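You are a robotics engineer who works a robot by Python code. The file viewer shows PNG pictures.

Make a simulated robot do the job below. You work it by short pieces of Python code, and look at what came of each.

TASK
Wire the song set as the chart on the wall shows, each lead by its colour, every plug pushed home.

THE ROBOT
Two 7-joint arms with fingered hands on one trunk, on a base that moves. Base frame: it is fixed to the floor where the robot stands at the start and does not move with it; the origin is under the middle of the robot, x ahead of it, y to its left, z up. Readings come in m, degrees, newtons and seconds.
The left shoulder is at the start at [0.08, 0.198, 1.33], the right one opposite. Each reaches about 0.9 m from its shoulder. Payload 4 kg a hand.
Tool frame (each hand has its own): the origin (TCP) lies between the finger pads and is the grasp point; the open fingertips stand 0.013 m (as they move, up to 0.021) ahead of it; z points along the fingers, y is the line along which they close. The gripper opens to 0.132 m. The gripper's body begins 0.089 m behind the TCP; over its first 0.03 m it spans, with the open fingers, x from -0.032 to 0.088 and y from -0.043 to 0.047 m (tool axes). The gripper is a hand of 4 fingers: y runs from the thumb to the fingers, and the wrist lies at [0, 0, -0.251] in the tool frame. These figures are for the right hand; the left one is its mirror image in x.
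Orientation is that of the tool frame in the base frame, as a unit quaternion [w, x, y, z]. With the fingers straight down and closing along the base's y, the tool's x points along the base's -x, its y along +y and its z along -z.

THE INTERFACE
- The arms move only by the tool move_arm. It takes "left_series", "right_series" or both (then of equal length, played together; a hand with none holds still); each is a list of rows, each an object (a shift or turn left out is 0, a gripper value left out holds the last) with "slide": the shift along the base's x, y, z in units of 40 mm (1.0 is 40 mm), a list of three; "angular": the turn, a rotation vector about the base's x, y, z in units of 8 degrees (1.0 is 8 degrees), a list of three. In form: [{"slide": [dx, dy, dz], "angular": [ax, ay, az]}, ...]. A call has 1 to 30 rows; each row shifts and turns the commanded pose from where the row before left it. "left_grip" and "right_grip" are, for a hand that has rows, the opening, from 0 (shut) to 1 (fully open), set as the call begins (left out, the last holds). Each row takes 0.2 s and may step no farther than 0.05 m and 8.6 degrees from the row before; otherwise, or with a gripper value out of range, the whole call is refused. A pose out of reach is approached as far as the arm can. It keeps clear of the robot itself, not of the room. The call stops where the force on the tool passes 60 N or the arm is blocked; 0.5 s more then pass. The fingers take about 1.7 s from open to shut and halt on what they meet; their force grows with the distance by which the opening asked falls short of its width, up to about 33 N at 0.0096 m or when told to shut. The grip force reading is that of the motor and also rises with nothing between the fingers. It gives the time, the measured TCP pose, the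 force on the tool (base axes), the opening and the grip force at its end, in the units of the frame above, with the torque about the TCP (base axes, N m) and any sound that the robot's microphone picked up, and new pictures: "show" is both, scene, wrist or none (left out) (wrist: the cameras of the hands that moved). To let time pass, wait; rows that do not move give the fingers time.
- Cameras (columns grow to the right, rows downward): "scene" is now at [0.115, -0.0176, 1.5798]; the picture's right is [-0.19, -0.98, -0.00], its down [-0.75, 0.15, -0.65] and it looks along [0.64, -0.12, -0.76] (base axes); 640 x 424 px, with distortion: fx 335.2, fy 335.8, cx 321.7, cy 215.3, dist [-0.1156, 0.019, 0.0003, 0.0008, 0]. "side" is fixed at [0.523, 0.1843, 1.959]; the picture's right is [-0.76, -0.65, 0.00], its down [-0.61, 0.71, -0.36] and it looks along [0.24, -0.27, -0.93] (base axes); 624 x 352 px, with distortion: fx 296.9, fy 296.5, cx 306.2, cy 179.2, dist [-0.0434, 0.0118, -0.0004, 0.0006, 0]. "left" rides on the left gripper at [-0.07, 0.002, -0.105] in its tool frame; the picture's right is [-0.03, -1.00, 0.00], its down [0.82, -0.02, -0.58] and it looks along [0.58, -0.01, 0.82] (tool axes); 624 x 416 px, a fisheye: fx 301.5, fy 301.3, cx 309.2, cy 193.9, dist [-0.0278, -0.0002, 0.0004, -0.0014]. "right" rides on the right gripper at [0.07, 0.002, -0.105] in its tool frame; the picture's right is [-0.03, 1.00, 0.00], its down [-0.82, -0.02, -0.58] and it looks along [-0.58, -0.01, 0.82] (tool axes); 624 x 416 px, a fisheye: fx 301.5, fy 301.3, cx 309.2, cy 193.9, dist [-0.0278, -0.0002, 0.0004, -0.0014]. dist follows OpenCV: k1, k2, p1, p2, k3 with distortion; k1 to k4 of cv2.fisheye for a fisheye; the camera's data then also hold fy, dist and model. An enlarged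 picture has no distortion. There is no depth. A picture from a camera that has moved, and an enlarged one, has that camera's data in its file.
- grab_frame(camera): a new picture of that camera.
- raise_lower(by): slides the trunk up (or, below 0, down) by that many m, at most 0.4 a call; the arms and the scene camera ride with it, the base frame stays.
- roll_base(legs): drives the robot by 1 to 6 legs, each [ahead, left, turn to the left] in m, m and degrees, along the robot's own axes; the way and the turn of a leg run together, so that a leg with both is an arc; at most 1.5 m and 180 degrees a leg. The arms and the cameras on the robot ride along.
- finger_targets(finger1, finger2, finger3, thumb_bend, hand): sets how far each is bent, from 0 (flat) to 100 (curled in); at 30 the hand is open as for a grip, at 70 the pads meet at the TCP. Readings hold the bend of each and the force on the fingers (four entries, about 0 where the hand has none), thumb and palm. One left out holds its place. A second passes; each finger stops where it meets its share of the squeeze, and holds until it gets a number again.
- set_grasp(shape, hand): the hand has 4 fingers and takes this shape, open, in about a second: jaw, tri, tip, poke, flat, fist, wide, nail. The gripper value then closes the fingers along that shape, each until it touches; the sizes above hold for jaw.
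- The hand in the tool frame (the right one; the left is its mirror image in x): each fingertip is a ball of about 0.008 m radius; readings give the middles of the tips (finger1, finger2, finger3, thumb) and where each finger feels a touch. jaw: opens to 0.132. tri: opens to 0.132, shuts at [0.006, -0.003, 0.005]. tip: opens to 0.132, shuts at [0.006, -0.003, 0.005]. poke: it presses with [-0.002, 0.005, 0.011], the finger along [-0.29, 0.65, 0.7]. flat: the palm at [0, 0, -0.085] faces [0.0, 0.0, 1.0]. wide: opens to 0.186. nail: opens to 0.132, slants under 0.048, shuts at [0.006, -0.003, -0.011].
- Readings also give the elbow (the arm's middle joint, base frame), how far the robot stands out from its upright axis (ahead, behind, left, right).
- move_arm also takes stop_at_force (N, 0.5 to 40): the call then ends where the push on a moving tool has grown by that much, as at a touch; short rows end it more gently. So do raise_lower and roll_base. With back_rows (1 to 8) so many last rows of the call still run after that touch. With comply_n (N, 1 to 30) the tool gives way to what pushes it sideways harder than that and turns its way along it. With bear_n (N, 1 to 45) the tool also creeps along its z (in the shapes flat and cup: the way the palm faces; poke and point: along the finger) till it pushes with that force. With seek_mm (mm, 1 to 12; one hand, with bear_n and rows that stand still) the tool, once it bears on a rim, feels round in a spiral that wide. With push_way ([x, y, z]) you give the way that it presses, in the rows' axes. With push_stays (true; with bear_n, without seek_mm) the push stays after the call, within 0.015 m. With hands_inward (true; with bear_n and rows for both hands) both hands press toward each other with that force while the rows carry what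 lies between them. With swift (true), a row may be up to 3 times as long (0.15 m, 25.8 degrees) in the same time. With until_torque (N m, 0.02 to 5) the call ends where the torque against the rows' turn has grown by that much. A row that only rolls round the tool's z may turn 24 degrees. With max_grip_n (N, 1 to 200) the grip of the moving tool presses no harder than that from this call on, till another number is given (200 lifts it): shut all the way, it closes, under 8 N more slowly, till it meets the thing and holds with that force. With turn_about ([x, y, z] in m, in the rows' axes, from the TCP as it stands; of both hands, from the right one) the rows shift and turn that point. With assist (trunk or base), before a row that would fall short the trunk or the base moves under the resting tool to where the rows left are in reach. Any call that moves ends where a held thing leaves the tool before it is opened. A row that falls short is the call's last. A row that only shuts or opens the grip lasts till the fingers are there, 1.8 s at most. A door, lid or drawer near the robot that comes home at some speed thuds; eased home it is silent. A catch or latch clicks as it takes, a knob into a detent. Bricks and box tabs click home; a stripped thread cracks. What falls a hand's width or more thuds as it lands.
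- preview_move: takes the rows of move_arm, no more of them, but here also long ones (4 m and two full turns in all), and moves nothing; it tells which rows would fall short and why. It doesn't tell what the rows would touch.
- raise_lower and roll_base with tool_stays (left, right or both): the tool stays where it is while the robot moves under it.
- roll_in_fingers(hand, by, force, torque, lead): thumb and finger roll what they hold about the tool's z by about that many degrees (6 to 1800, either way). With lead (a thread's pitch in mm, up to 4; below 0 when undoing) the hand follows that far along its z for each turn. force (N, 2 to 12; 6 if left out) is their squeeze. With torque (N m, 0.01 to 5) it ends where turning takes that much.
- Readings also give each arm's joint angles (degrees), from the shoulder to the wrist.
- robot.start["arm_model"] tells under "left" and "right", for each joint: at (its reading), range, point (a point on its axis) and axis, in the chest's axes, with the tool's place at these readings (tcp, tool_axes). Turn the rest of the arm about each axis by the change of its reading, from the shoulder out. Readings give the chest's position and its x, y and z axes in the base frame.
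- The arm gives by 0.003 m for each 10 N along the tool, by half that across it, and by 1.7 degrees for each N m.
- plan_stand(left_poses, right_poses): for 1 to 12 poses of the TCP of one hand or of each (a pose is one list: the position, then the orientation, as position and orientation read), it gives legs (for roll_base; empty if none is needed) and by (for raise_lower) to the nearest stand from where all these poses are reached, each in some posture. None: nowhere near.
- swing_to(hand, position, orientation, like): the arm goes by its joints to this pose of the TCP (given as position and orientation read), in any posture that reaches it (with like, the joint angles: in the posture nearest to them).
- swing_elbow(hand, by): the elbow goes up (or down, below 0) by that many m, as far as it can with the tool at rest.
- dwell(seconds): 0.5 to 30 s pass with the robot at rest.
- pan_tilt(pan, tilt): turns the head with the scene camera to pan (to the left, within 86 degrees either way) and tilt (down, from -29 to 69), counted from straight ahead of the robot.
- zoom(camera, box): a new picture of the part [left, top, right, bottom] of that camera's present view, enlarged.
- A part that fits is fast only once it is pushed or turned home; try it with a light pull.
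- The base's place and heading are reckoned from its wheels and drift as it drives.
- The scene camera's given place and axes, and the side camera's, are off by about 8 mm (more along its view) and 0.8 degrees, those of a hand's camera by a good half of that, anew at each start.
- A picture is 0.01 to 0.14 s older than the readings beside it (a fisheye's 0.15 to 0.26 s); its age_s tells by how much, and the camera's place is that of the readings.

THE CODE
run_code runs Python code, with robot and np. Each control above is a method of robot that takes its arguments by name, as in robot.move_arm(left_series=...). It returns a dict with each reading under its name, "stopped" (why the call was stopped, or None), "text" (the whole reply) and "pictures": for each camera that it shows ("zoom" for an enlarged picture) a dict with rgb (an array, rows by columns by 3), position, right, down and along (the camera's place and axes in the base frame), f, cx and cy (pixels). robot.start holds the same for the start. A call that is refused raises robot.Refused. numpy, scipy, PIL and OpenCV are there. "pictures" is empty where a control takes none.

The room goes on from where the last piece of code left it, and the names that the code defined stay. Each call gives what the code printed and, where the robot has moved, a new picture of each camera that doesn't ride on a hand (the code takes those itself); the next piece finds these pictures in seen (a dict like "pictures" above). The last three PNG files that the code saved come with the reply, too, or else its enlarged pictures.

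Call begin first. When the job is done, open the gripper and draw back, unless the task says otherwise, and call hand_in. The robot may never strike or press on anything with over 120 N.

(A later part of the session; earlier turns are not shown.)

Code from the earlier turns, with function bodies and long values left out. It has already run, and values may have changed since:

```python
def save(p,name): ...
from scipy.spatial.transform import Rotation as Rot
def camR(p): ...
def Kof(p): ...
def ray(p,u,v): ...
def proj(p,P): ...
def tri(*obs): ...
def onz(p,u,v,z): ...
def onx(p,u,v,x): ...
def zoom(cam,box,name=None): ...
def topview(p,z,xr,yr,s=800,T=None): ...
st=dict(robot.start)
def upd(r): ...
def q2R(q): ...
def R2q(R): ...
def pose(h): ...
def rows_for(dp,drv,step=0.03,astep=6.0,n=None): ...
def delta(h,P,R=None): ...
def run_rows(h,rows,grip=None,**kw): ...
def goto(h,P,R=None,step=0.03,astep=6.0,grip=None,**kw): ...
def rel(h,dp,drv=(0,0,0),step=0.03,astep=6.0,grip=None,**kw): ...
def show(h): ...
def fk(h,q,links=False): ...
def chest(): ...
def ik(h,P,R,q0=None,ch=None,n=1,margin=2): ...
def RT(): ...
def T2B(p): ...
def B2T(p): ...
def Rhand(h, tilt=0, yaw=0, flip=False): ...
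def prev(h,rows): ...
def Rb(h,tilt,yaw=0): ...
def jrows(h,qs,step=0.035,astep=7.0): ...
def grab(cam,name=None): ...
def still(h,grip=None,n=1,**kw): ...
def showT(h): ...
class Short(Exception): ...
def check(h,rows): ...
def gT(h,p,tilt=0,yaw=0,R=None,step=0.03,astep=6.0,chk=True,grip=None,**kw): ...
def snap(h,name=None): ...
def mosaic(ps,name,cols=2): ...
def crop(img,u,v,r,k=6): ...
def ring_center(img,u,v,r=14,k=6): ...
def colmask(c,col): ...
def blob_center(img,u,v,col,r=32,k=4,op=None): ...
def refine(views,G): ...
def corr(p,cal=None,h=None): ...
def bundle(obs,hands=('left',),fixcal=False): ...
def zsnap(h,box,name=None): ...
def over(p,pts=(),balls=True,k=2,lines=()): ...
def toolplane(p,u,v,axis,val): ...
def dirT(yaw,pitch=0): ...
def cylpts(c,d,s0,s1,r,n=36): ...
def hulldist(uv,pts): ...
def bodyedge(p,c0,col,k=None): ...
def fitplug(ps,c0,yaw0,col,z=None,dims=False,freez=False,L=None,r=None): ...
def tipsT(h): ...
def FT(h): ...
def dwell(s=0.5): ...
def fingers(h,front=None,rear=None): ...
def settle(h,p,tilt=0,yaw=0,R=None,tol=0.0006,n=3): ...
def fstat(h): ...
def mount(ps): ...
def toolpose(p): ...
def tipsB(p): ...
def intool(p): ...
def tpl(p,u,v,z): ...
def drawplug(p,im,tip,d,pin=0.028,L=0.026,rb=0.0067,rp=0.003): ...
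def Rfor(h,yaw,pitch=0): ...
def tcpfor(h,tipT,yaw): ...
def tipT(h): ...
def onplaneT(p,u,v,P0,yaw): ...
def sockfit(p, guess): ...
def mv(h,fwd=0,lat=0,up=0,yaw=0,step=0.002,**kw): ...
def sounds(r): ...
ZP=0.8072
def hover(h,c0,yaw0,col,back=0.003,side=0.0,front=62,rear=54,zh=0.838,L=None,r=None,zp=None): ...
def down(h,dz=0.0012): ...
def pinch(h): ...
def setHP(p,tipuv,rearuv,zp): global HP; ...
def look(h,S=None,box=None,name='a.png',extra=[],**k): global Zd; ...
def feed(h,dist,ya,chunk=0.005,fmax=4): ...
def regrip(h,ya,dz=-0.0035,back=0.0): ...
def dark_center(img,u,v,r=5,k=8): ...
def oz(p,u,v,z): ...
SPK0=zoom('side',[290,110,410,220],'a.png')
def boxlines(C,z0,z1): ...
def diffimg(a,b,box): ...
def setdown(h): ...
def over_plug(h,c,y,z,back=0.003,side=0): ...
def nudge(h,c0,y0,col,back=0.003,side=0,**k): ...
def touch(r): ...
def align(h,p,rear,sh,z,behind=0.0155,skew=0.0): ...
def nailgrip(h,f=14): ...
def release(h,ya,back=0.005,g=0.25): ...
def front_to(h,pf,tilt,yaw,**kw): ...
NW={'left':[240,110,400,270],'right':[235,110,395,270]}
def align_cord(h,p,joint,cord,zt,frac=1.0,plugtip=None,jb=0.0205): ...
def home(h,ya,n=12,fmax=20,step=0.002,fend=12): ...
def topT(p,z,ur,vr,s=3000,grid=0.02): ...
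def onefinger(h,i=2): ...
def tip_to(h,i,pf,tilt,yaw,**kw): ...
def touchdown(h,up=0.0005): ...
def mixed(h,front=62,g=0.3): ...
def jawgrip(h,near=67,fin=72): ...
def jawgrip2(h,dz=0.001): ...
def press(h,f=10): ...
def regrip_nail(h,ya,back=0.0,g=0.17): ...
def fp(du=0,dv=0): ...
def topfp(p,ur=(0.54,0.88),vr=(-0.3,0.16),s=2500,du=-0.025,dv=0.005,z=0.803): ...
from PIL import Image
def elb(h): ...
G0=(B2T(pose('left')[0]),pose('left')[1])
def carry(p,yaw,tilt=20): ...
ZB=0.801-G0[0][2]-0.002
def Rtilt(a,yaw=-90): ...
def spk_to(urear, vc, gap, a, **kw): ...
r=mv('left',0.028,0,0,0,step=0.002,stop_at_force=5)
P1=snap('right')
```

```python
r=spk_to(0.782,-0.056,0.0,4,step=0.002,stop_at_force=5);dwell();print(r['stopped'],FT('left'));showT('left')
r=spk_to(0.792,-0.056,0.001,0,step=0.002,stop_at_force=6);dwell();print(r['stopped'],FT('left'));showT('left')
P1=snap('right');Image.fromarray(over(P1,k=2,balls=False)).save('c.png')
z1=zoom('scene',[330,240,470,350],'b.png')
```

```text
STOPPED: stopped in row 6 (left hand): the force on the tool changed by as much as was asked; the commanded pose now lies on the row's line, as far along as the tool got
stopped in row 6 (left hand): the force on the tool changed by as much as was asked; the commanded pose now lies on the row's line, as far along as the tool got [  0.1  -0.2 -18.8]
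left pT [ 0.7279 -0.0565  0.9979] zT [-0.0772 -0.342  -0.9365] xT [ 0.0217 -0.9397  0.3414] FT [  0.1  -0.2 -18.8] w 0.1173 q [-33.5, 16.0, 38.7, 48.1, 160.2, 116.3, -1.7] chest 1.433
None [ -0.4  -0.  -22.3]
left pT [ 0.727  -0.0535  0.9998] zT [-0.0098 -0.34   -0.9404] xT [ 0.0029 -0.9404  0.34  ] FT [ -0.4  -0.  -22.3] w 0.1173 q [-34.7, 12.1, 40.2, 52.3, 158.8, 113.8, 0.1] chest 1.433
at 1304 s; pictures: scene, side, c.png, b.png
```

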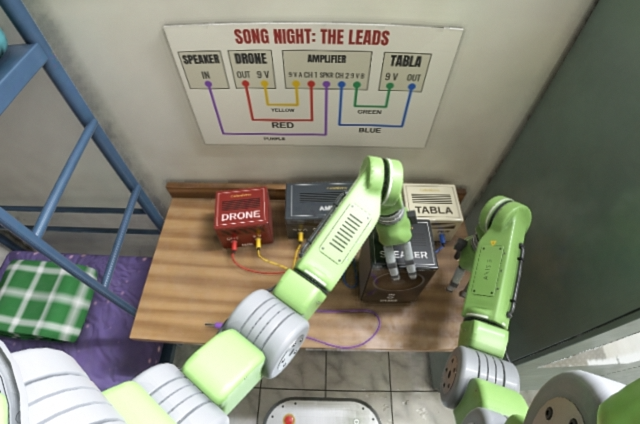

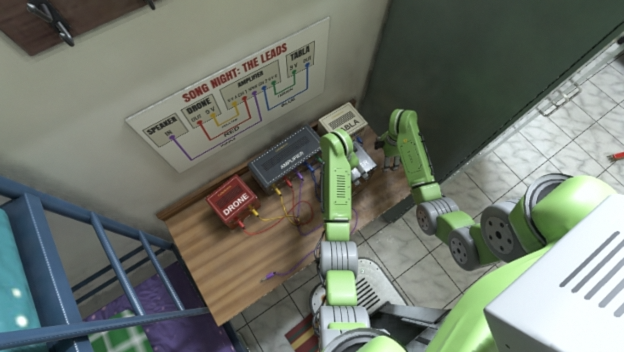

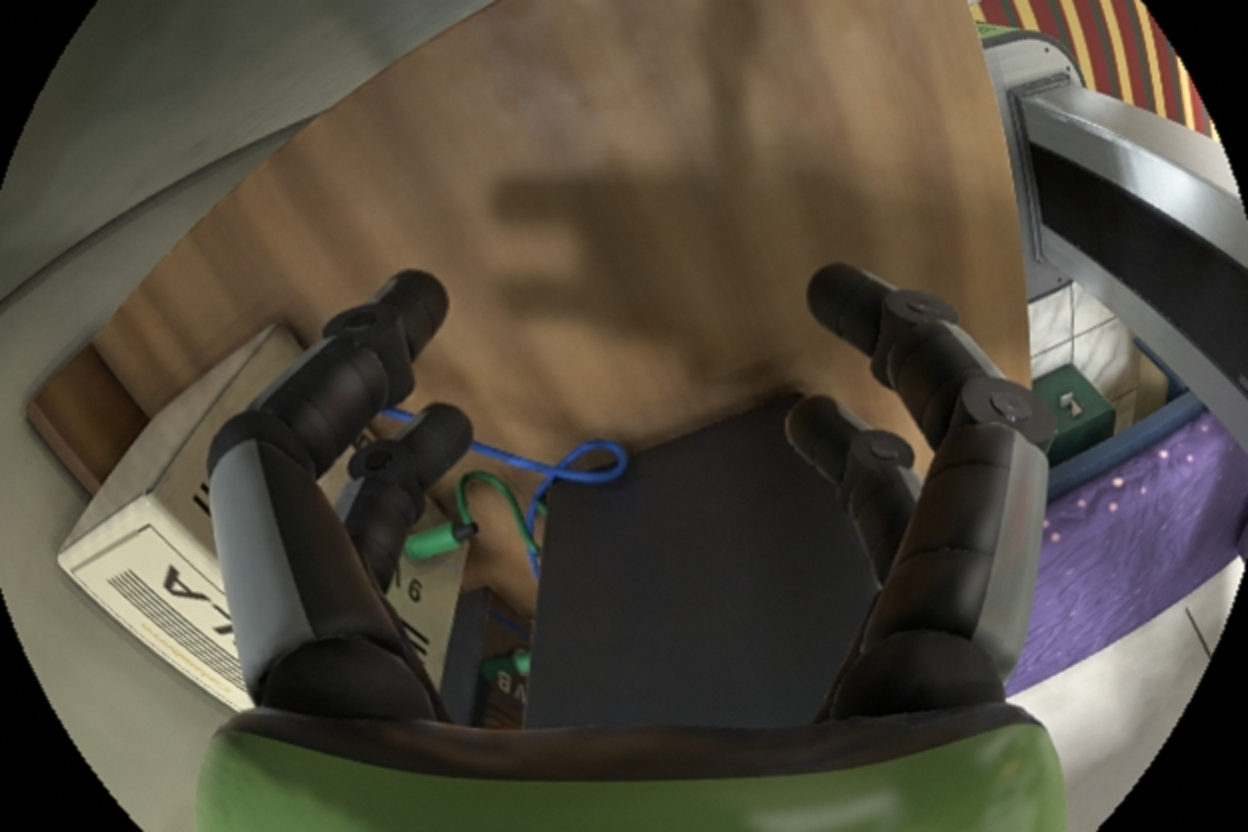

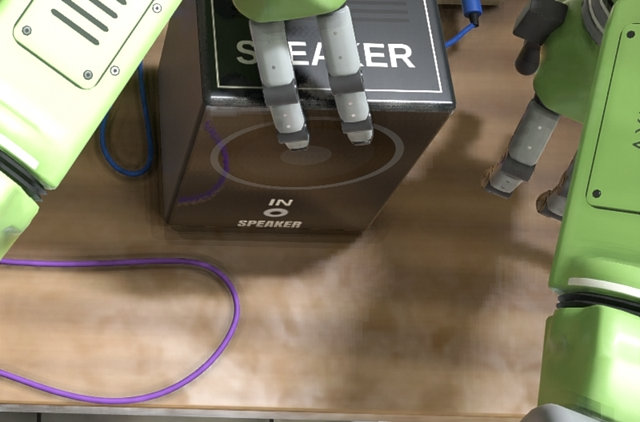

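```python
try:
    gT('right',[0.72,-0.225,0.965],0,70,step=0.03,astep=7,stop_at_force=6)
    gT('right',[0.815,-0.215,0.965],0,88,step=0.03,astep=7,stop_at_force=6);showT('right');print(elb('right'))
except Exception as e: print('ERR',repr(e)[:900])
dwell();P1=snap('right');Image.fromarray(over(P1,k=2,balls=False)).save('c.png')
Z=zsnap('right',[240,150,400,310]);save(Z,'b.png')
```

```text
right pT [ 0.8161 -0.2124  0.9641] zT [-0.0056 -0.0007 -1.    ] xT [-0.0292 -0.9996  0.0008] FT [-0.5  0.8 -0.1] w 0.0786 q [14.6, 20.0, 27.5, 55.2, 133.7, 128.7, -59.4] chest 1.432
[ 0.5156 -0.1322  1.1872]
at 1313 s; pictures: scene, side, c.png, b.png
```

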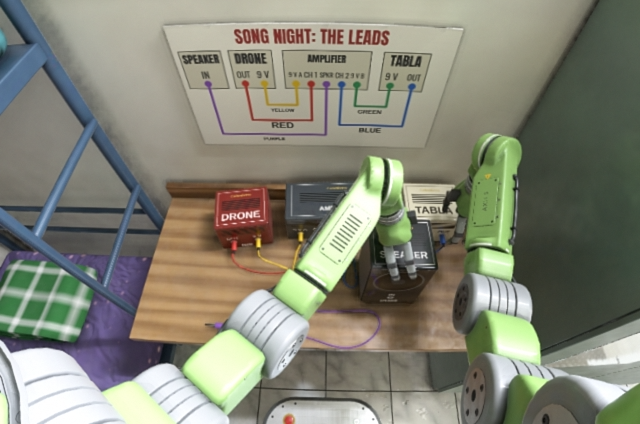

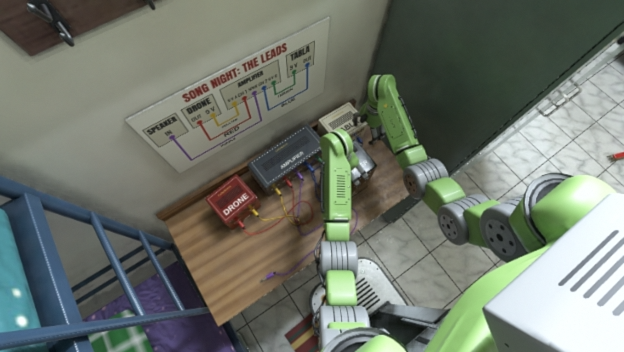

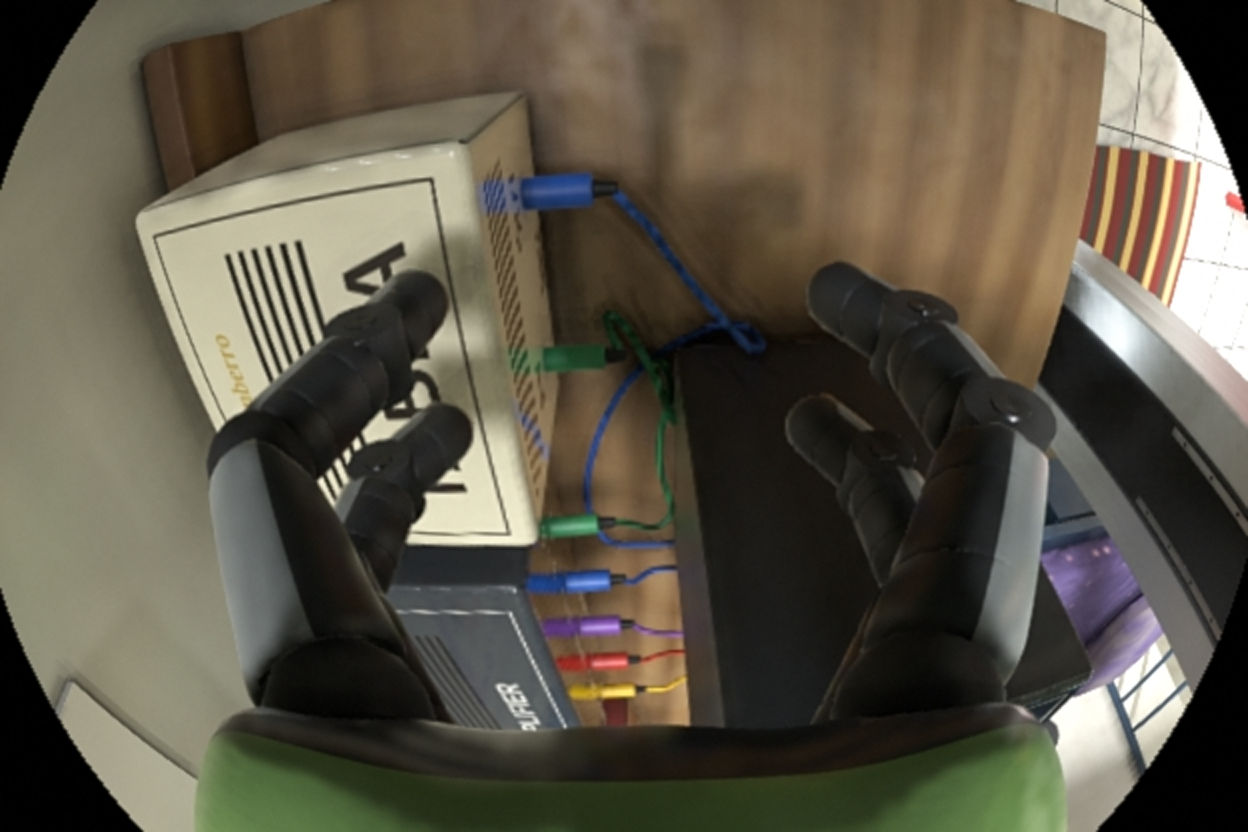

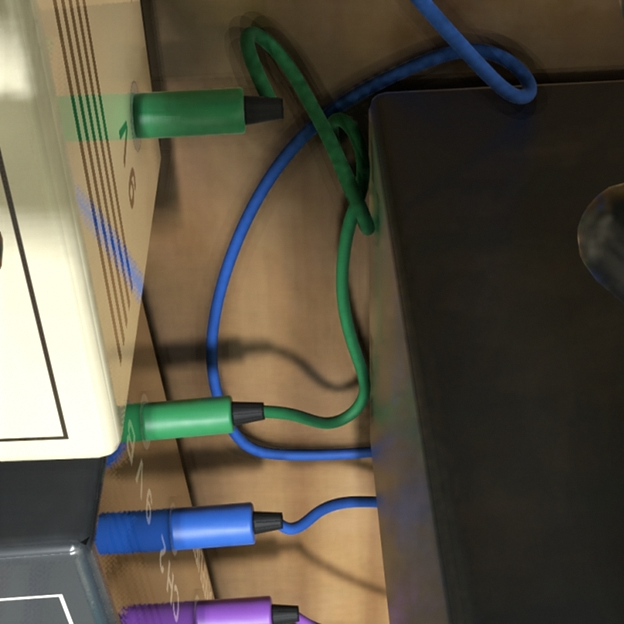

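```python
mv('left',0.0,-0.002,-0.002,0,step=0.001);dwell()
setdown('left');showT('left')
Z=zsnap('right',[240,150,400,310]);save(Z,'b.png')
```

```text
0.9958 [  0.1   1.5 -17.1]
0.9939 [  1.    1.7 -12.6]
0.9938 [ 1.   2.7 -9.4]
0.9937 [-1.4  4.7 -5.4]
0.9949 [-0.8  5.1 -3.9]
0.9949 [ 0.2  4.4 -0.5]
left pT [ 0.7287 -0.0568  0.9949] zT [-0.0046 -0.3462 -0.9381] xT [ 0.0032 -0.9382  0.3462] FT [ 0.2  4.4 -0.5] w 0.1173 q [-34.7, 13.0, 39.0, 51.8, 159.7, 112.3, 0.7] chest 1.432
at 1321 s; pictures: scene, side, b.png
```

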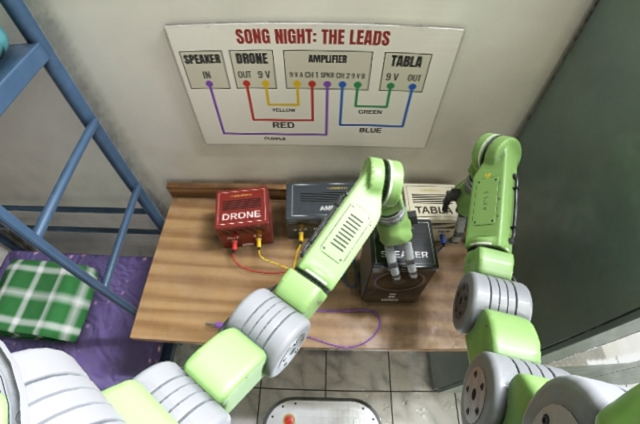

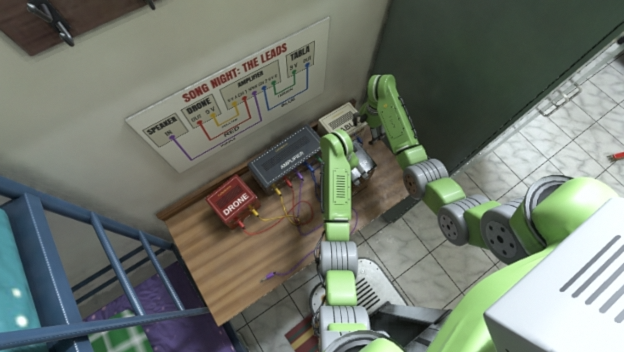

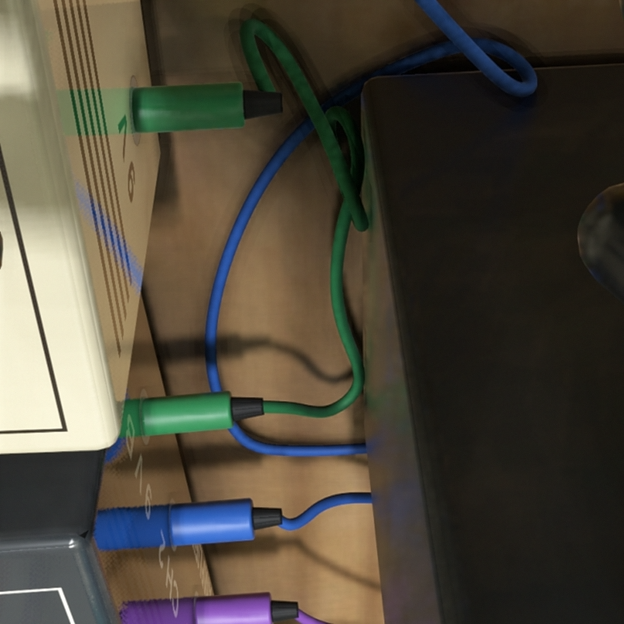

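```python
Z=zsnap('right',[315,150,385,200]);im=np.clip(np.asarray(Z['rgb']).astype(float)*2.2,0,255).astype(np.uint8);Image.fromarray(im).save('b.png')
print(st['left_ft_torque'])
```

```text
[0.1, 0.32, 0.0]
at 1321 s; pictures: b.png
```

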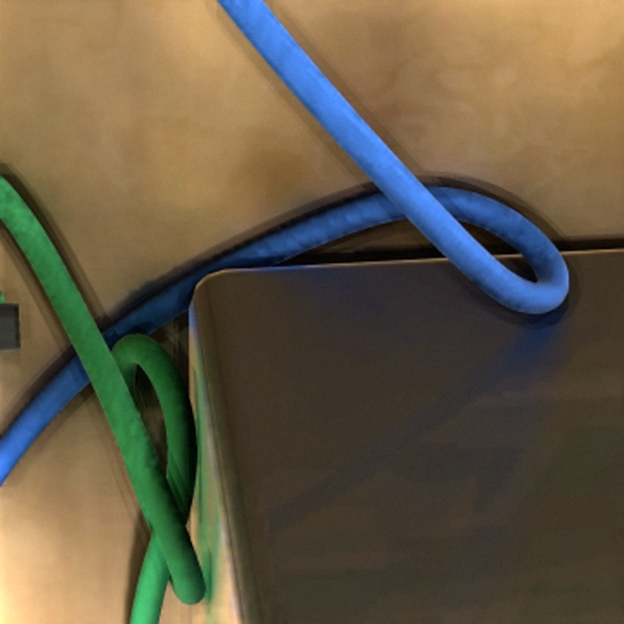

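```python
for i in range(10):
    rel('left',[0,0,0.002],step=0.001);dwell();print(round(pose('left')[0][2],4),FT('left'))
    if FT('left')[2]<-19.5: break
mv('left',-0.003,0.004,0.0,0,step=0.001);dwell();showT('left')
def cz(name='b.png',box=[315,150,385,200]):
    Z=zsnap('right',box);im=np.clip(np.asarray(Z['rgb']).astype(float)*2.2,0,255).astype(np.uint8);return im
i1=cz()
setdown('left');showT('left');print(st['left_ft_torque'])
i2=cz();Image.fromarray(np.hstack([i1,i2])).save('b.png')
z1=zoom('scene',[330,240,420,320],'c.png')
```

```text
0.9949 [-1.2  4.2 -3.8]
0.995 [ 2.3  2.2 -6.1]
0.995 [ 2.2  0.1 -5.6]
0.9951 [  2.7  -2.3 -10.2]
0.9952 [  2.3  -1.2 -12.1]
0.9957 [  2.1  -3.6 -14.1]
1.0003 [ -0.5   1.  -21.7]
left pT [ 0.7237 -0.0525  0.999 ] zT [-0.0044 -0.3365 -0.9417] xT [ 0.0035 -0.9417  0.3365] FT [  0.5  -0.1 -21.5] w 0.1173 q [-34.8, 10.8, 40.9, 53.6, 158.4, 114.3, 0.0] chest 1.432
0.9962 [ -0.6  -0.1 -22.2]
0.995 [  2.    0.9 -16.7]
0.9948 [  2.4   0.1 -10.9]
0.9946 [ 2.6  1.7 -5. ]
0.9947 [ 2.7  2.5 -2.8]
left pT [ 0.7253 -0.0513  0.9947] zT [-0.0047 -0.3367 -0.9416] xT [ 0.002  -0.9416  0.3367] FT [ 2.7  2.5 -2.8] w 0.1173 q [-34.7, 11.5, 40.0, 53.0, 158.9, 113.4, 0.1] chest 1.432
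[-0.02, 0.2, -0.05]
at 1337 s; pictures: scene, side, b.png, c.png
```

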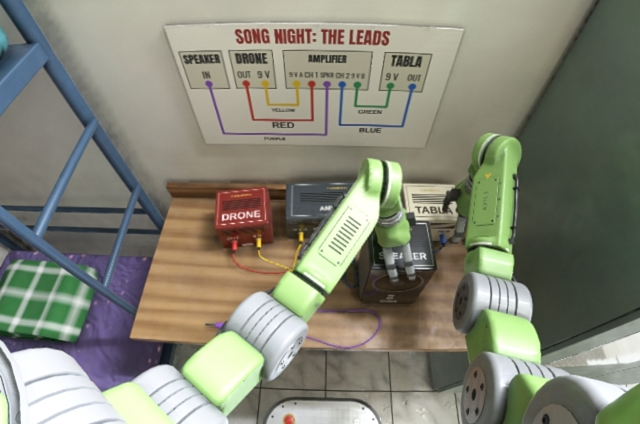

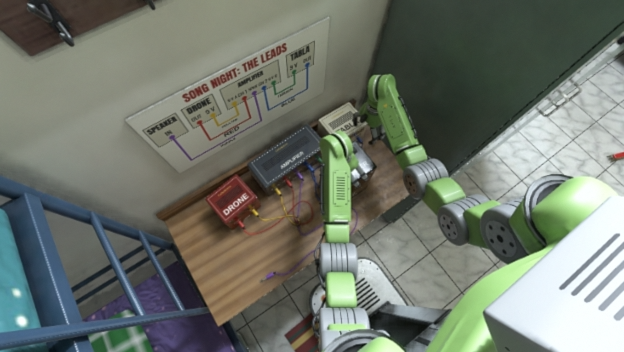

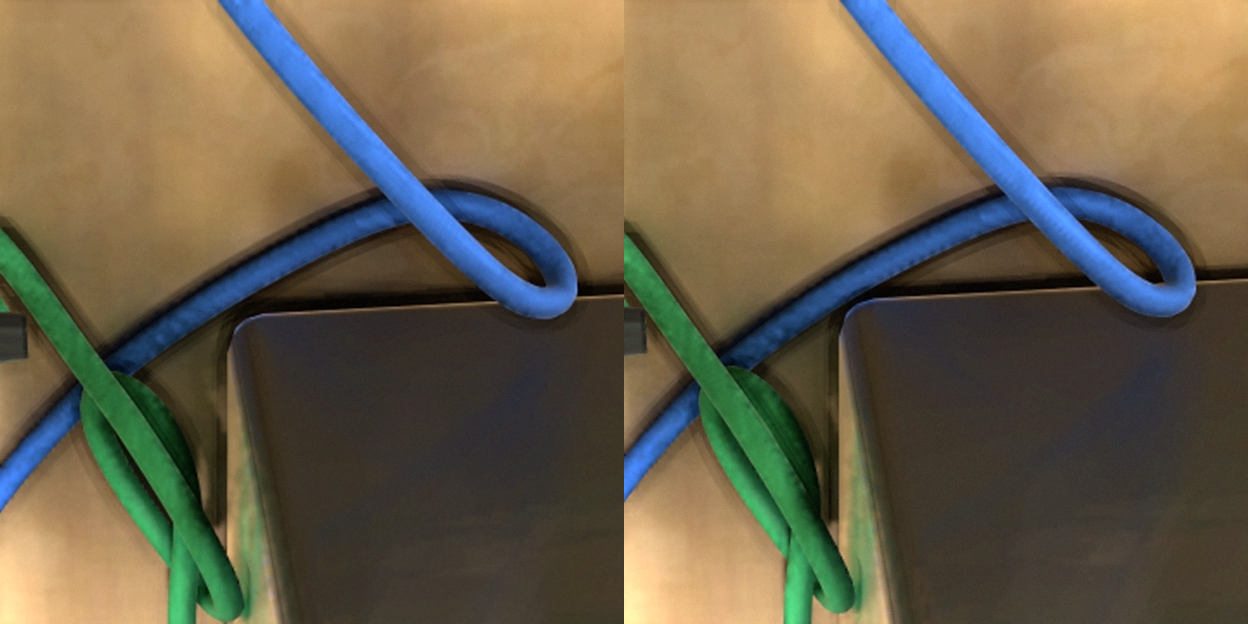

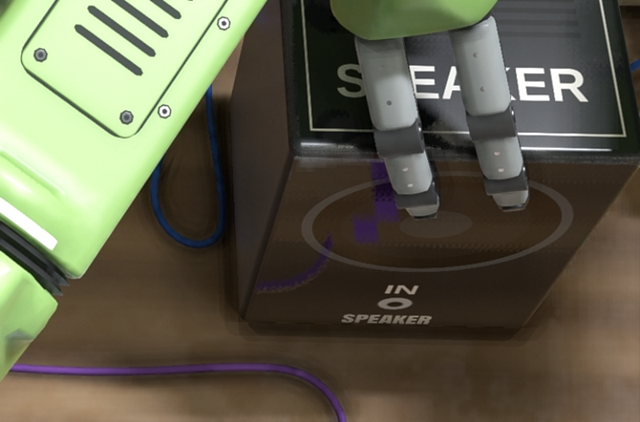

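```python
rel('left',[0,0,-0.001]);dwell();print(FT('left'))
r=still('left',0.97,n=7);sounds(r);r=dwell();touch(r);print(FT('left'))
r=rel('left',[0,0,0.07],step=0.006,stop_at_force=6);print(r['stopped'])
P2=snap('left')
gT('left',[0.67,0.12,1.08],20,-55,step=0.02,astep=5)
gT('left',[0.64,0.30,1.04],15,0,step=0.025,astep=6)
gT('right',[0.72,-0.225,1.0],0,60,step=0.03,astep=7)
gT('right',[0.62,-0.235,1.0],15,10,step=0.03,astep=7)
Zs=zoom('side',[290,110,410,220])
mosaic([SPK0,Zs],'b.png',2)
Image.fromarray(over(P2,k=2,balls=False,lines=boxlines(fp(),1.015,1.015))).save('c.png')
```

```text
[ 3.5  0.8 -0.2]
[]
[-0.5 -0.   1. ]
None
at 1357 s; pictures: scene, side, b.png, c.png
```

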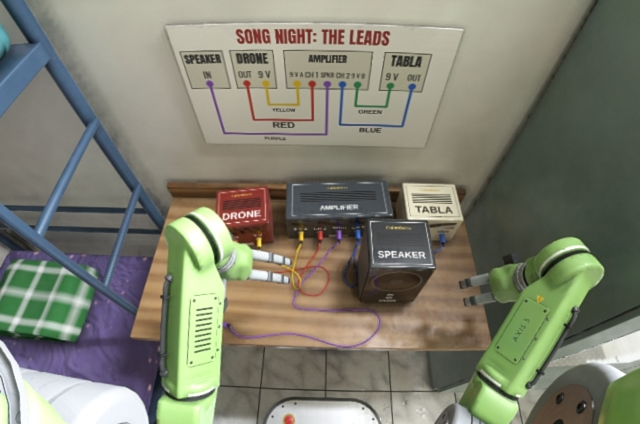

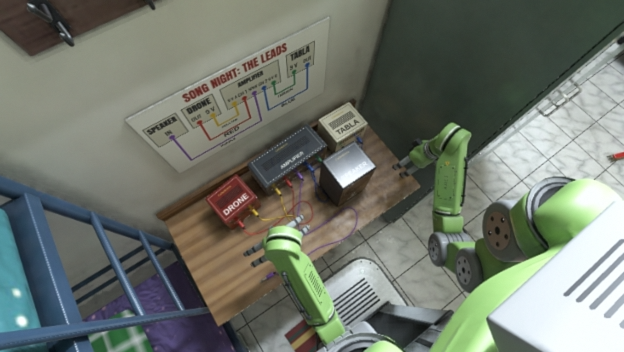

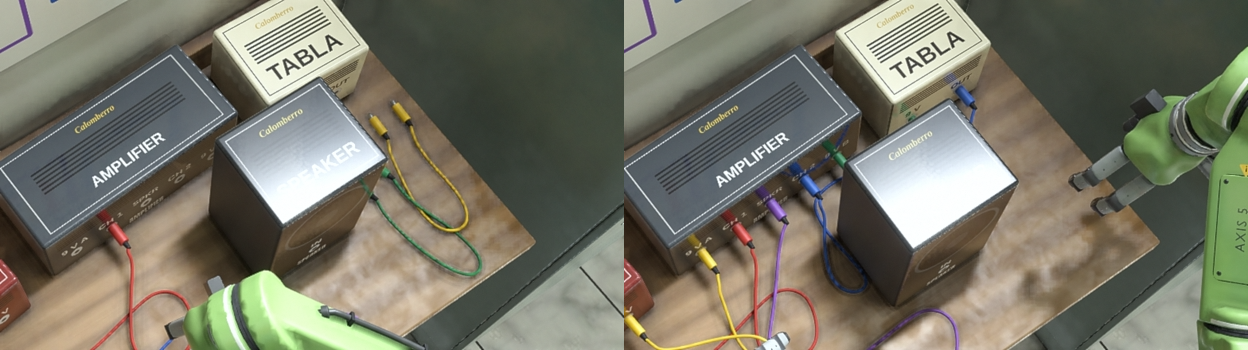

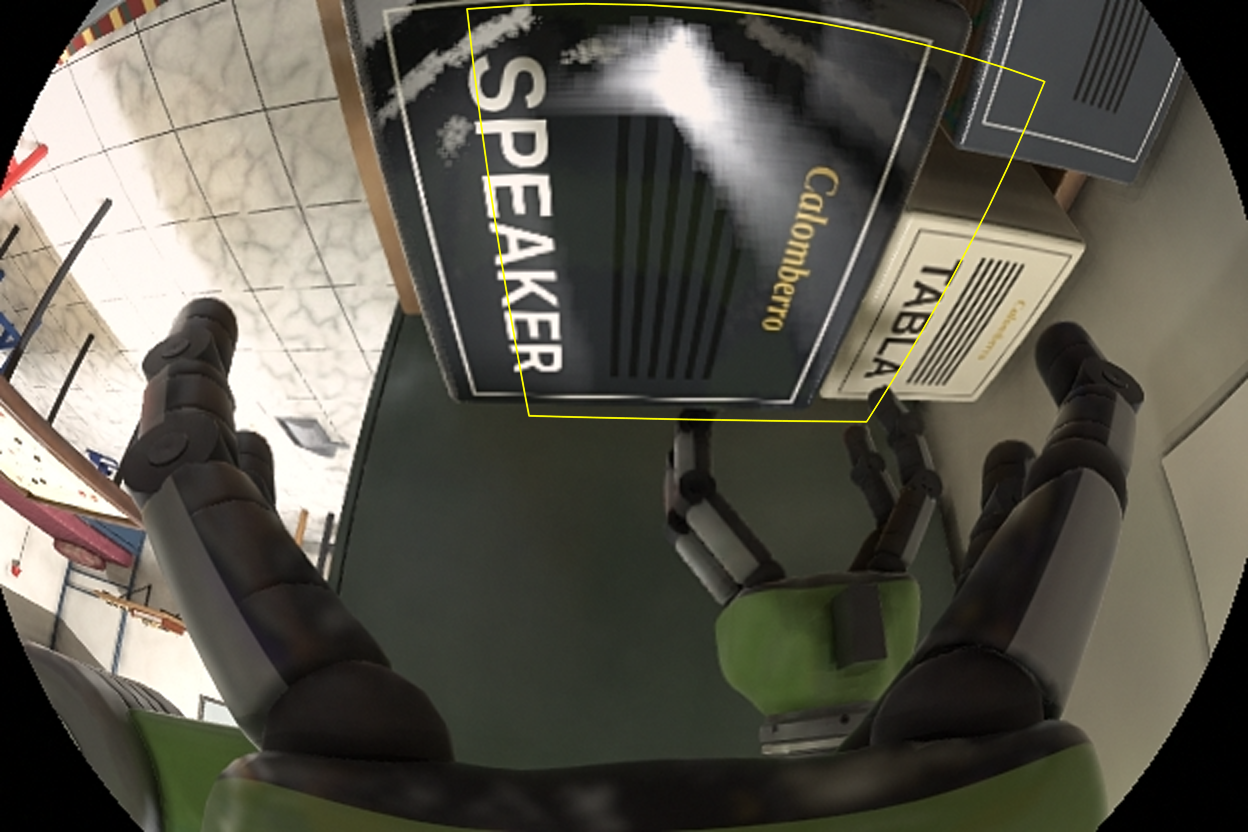

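```python
c0=np.array([oz(SPK0,u,v,1.015) for u,v in[(320,79),(386,160),(283,227),(215,143)]])
c1=np.array([oz(Zs,u,v,1.015) for u,v in[(326,100),(394,178),(288,247),(219,164)]])
print(c1-c0,np.linalg.norm((c1-c0).mean(0)))
upd(robot.raise_lower(by=-0.09))
print(st['chest position'])
try:
    gT('right',[0.585,-0.16,0.92],30,0,step=0.02,astep=6,grip=0.8,stop_at_force=6)
    gT('right',[0.585,-0.052,0.885],35,0,step=0.02,astep=6,stop_at_force=6);showT('right')
except Exception as e: print('ERR',repr(e)[:900])
dwell();Q1=snap('right');Image.fromarray(over(Q1,k=2,balls=False,pts=[[0.6888-0.029,-0.0586+0.009,0.84]])).save('c.png')
```

```text
[[-0.0255  0.011   0.    ]
 [-0.0219  0.0065  0.    ]
 [-0.0214  0.0093  0.    ]
 [-0.0235  0.0112  0.    ]] 0.02493909106809201
[0.261, 0.0519, 1.3428]
ERR Short("right hand would fall short: row 5 (row 5: the arm would meet the robot's body; short by 0.011 m and 2.0 degrees; the last pose is in reach with the trunk moved by -0.05 m; with assist the robot looks for a place from which the rows are in reach)\nright fingertips at the last pose, as now bent (base frame): [[0.523, -0.255, 0.909], [0.553, -0.263, 0.927], [0.528, -0.356, 0.927], [0.498, -0.346, 0.908]]")
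at 1360 s; pictures: scene, side, c.png
```

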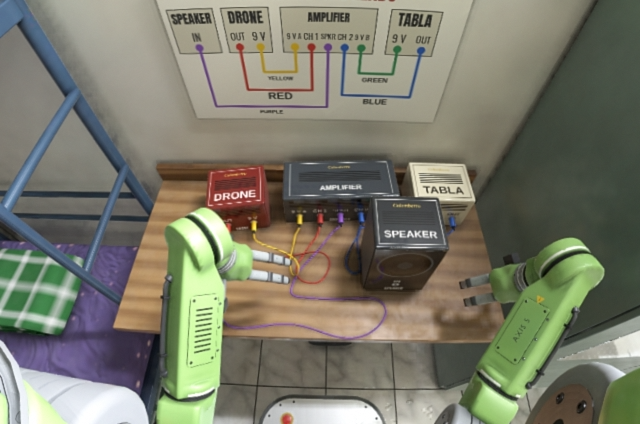

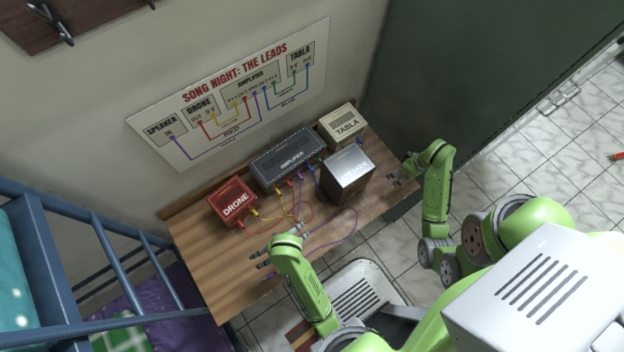

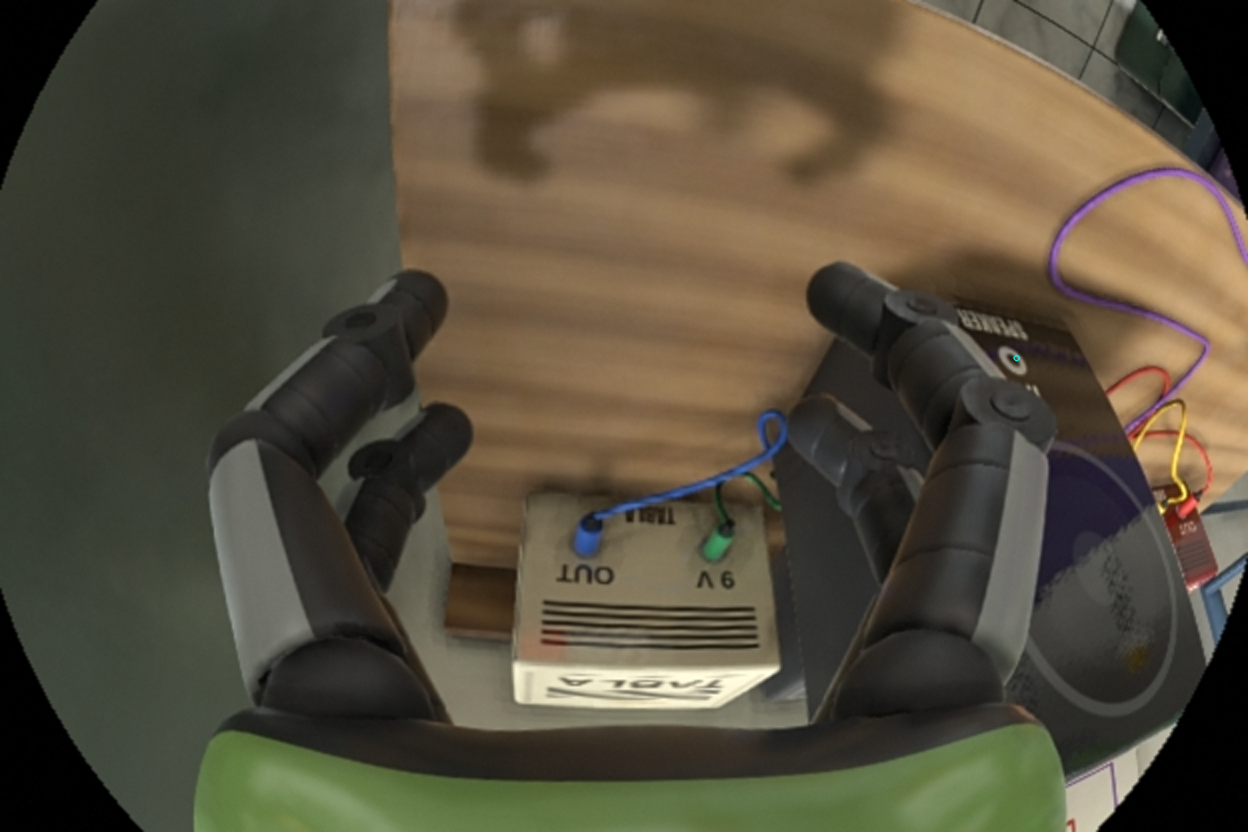

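```python
gT('right',[0.63,-0.24,1.0],10,10,step=0.03,grip=0.3)
mixed('left',62)
def prev(h,seq):
    P,R=pose(h);rows=[]
    for p,t,y in seq:
        P2=T2B(p);R2=Rhand(h,t,y);rv=Rot.from_matrix(R2@R.T).as_rotvec(degrees=True)
        rows.append({'slide':((P2-P)/0.04).tolist(),'angular':(rv/8).tolist()});P,R=P2,R2
    print(robot.preview_move(**{h+'_series':rows})['text'][:700])
prev('left',[([0.60,0.37,0.90],15,80),([0.595,0.37,0.82],15,80),([0.60,0.37,0.88],15,80),([0.62,0.22,0.88],15,35),([0.59,0.06,0.88],15,0),([0.565,-0.05,0.86],15,0),([0.60,-0.05,0.855],15,0),([0.635,-0.05,0.835],15,0)])
```

```text
[[-0.0182, 0.0275, -0.0113], [0.0183, 0.0212, 0.0045], [0.0177, -0.0213, 0.0058], [-0.0179, -0.0271, -0.0105]]
every row is in reach
left fingertips at the last pose, as now bent (base frame): [[0.575, -0.235, 0.841], [0.614, -0.238, 0.834], [0.625, -0.198, 0.835], [0.589, -0.182, 0.841]]
at 1369 s; pictures: scene, side
```

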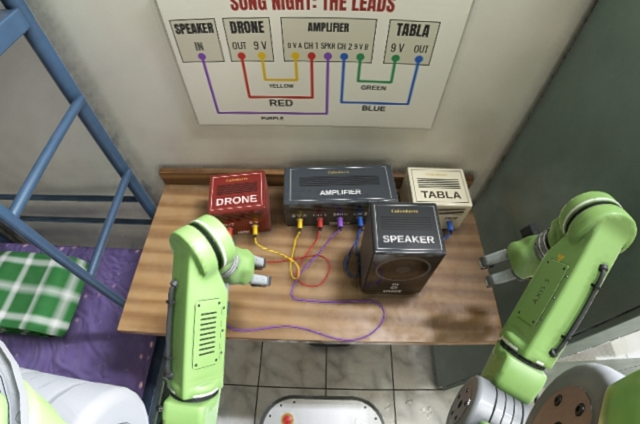

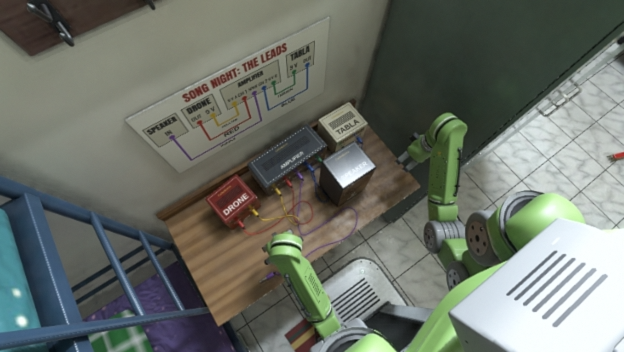

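```python
gT('left',[0.60,0.12,0.90],15,0,step=0.02)
gT('left',[0.575,-0.02,0.895],15,0,step=0.02,stop_at_force=6);dwell()
Q1=zsnap('left',[200,130,400,330])
gT('left',[0.595,-0.052,0.865],15,0,step=0.01,stop_at_force=5);dwell()
Q2=zsnap('left',[210,160,410,360])
S0=[0.663,-0.051,0.84]
mosaic([over(Q1,[S0],k=1,balls=False),over(Q2,[S0],k=1,balls=False)],'a.png',2);showT('left')
```

```text
left pT [ 0.5941 -0.0504  0.8656] zT [ 0.2621 -0.0014 -0.965 ] xT [0.965  0.001  0.2621] FT [ 0.8 -0.2 -0.3] w 0.0401 q [-60.0, 5.5, 18.9, 82.6, 124.2, 122.7, 104.9] chest 1.36
at 1381 s; pictures: scene, side, a.png
```

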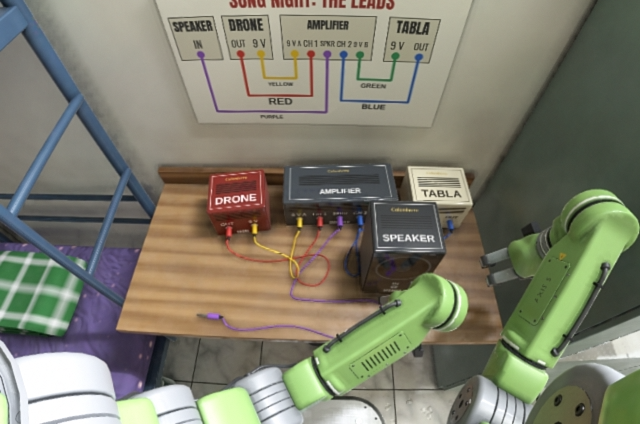

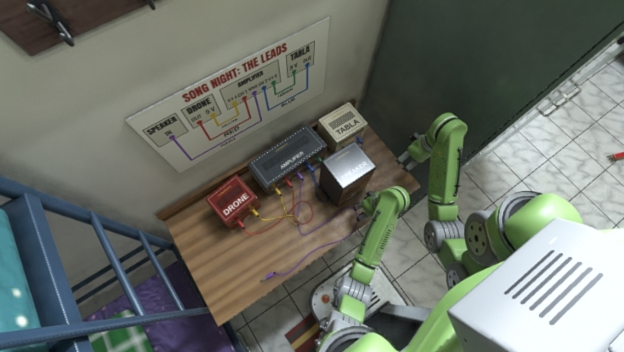

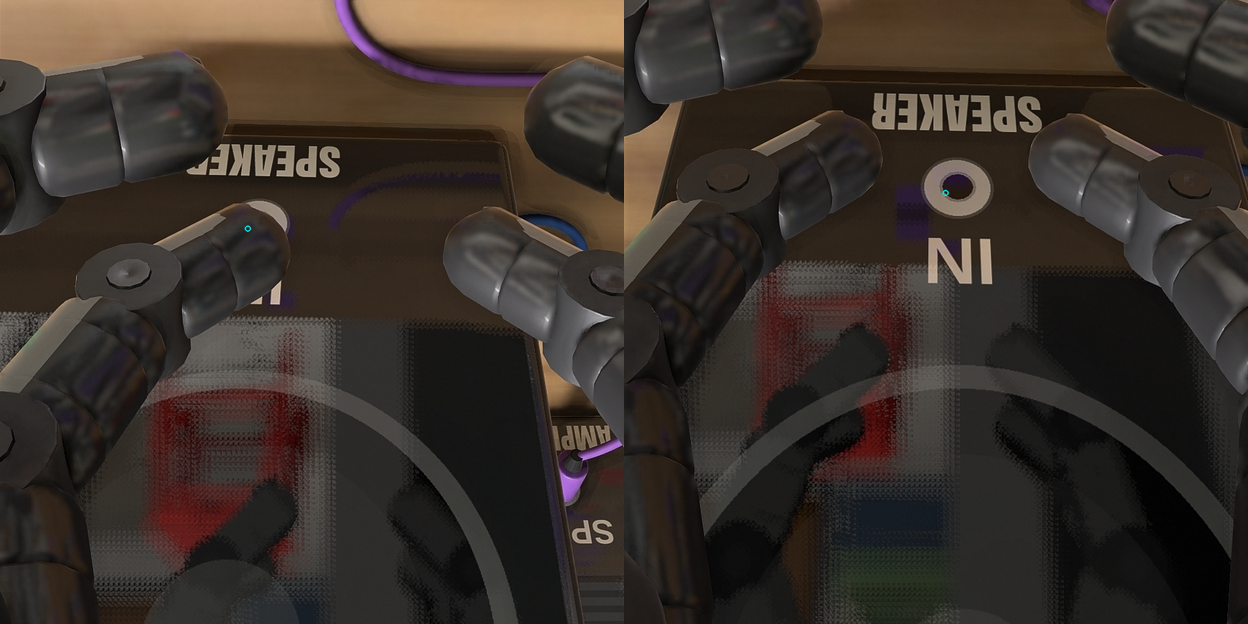

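```python
gT('left',[0.605,-0.046,0.92],15,0,step=0.01,stop_at_force=5);dwell()
Q3=zsnap('left',[210,80,410,280])
mosaic([over(Q3,[S0],k=1,balls=False),over(Q2,[S0],k=1,balls=False)],'a.png',2);showT('left')
```

```text
left pT [ 0.6054 -0.0482  0.9212] zT [ 0.2621 -0.0014 -0.965 ] xT [0.965  0.001  0.2621] FT [0.3 0.2 0. ] w 0.0401 q [-58.5, 4.5, 26.9, 83.8, 115.7, 135.7, 93.2] chest 1.36
at 1384 s; pictures: scene, side, a.png
```

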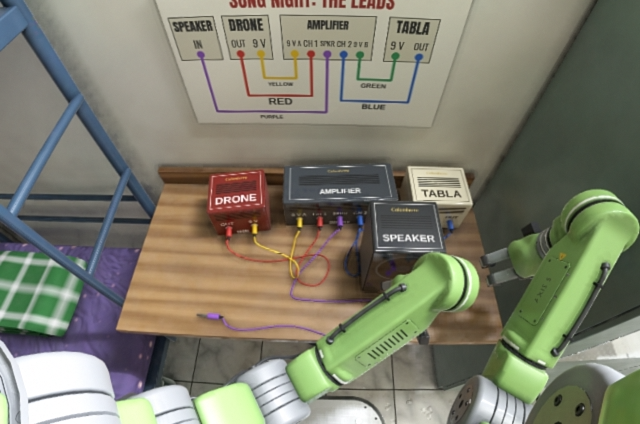

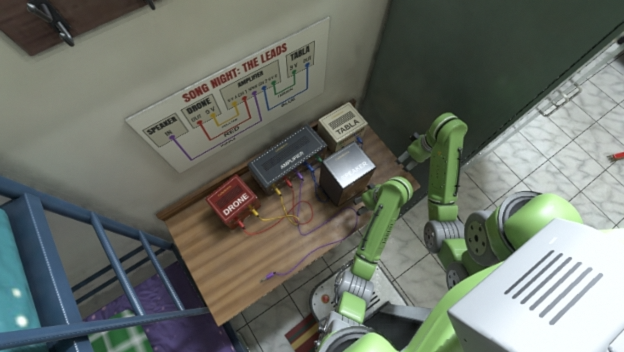

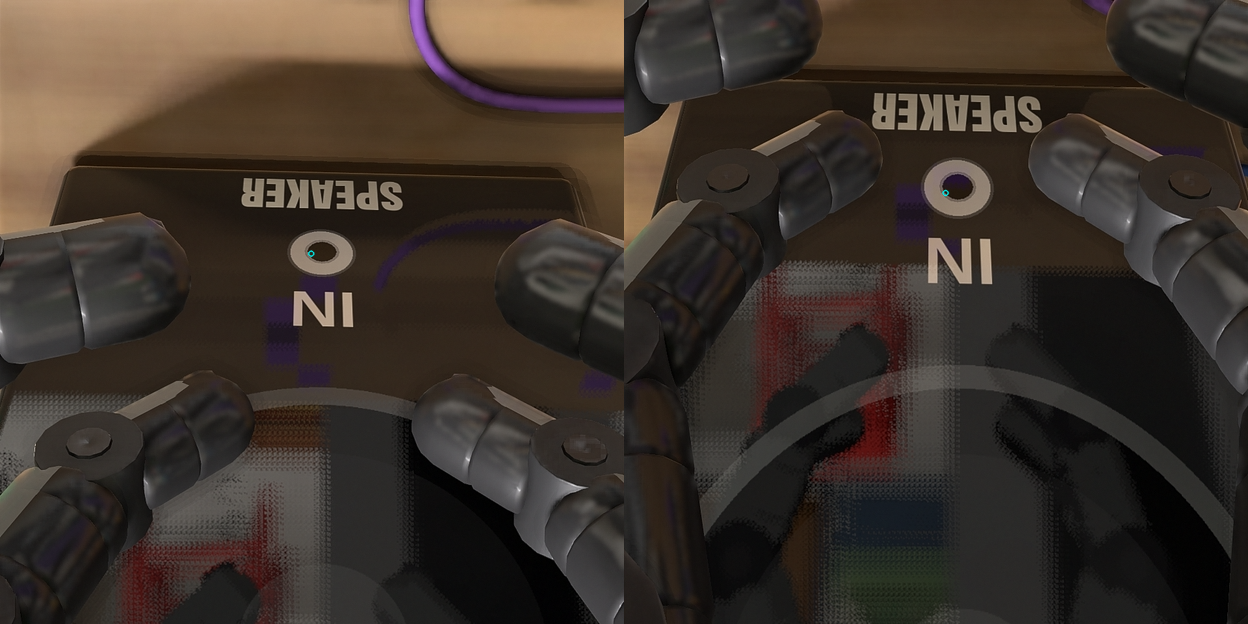

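```python
Sx,e=tri((corr(Q3),321.5,252),(corr(Q2),333,186.5));SIN=B2T(Sx);print(SIN,e)
print(oz(Q3,321.5,252,0.8405),oz(Q2,333,186.5,0.8405))
a,b=oz(Q3,80,167,0.803),oz(Q3,560,177,0.803);print(a,b,np.degrees(np.arctan2(-(b-a)[0],(b-a)[1])))
gT('left',[0.60,0.12,0.92],15,10,step=0.02)
gT('left',[0.60,0.355,0.88],15,80,step=0.02);dwell()
Q4=zsnap('left',[210,110,410,310]);save(Q4,'a.png')
```

```text
[ 0.6661 -0.048   0.8361] [0.0001, 0.0001]
[ 0.662  -0.0482  0.8405] [ 0.6595 -0.0482  0.8405]
[ 0.6659 -0.1182  0.803 ] [0.6654 0.0215 0.803 ] 0.211731449723867
at 1390 s; pictures: scene, side, a.png
```

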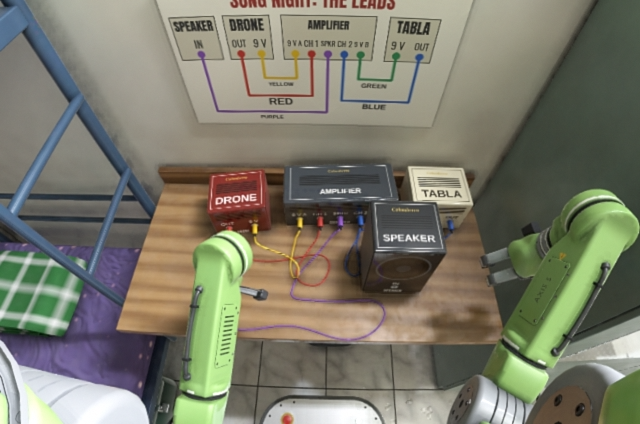

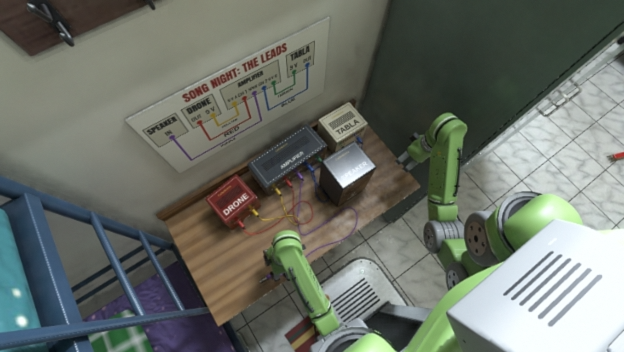

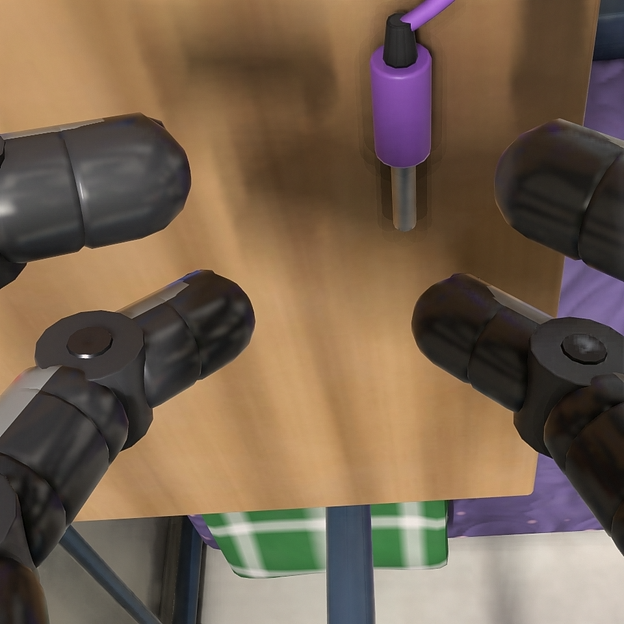

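```python
def alignT(h,p,rear,sh,zt,behind=0.017,tilt=15):
    a,b=oz(p,*rear,ZP),oz(p,*sh,ZP);d=(b-a)/np.linalg.norm(b-a);yaw=np.degrees(np.arctan2(d[1],d[0]));g=b-d*behind
    R=Rhand(h,tilt,yaw);t=g-B2T(R@np.array([0.018,0,0.007]));t[2]=zt
    print('len %.4f yaw %.1f'%(np.linalg.norm(b-a),yaw),'g',g,'tcp',t,'now',B2T(pose(h)[0]))
    gT(h,t,R=R,step=0.005,astep=3,stop_at_force=4);dwell();return yaw,g
yw,g=alignT('left',Q4,(400,56),(402,151),0.832)
B=zsnap('left',NW['left']);save(B,'a.png');print(tipsT('left'))
```

```text
len 0.0288 yaw 86.9 g [0.5891 0.3884 0.8072] tcp [0.5881 0.3693 0.832 ] now [0.6014 0.3532 0.8808]
[[0.614  0.3482 0.8371]
 [0.61   0.3878 0.8312]
 [0.5675 0.39   0.8302]
 [0.5595 0.3519 0.837 ]]
at 1393 s; pictures: scene, side, a.png
```

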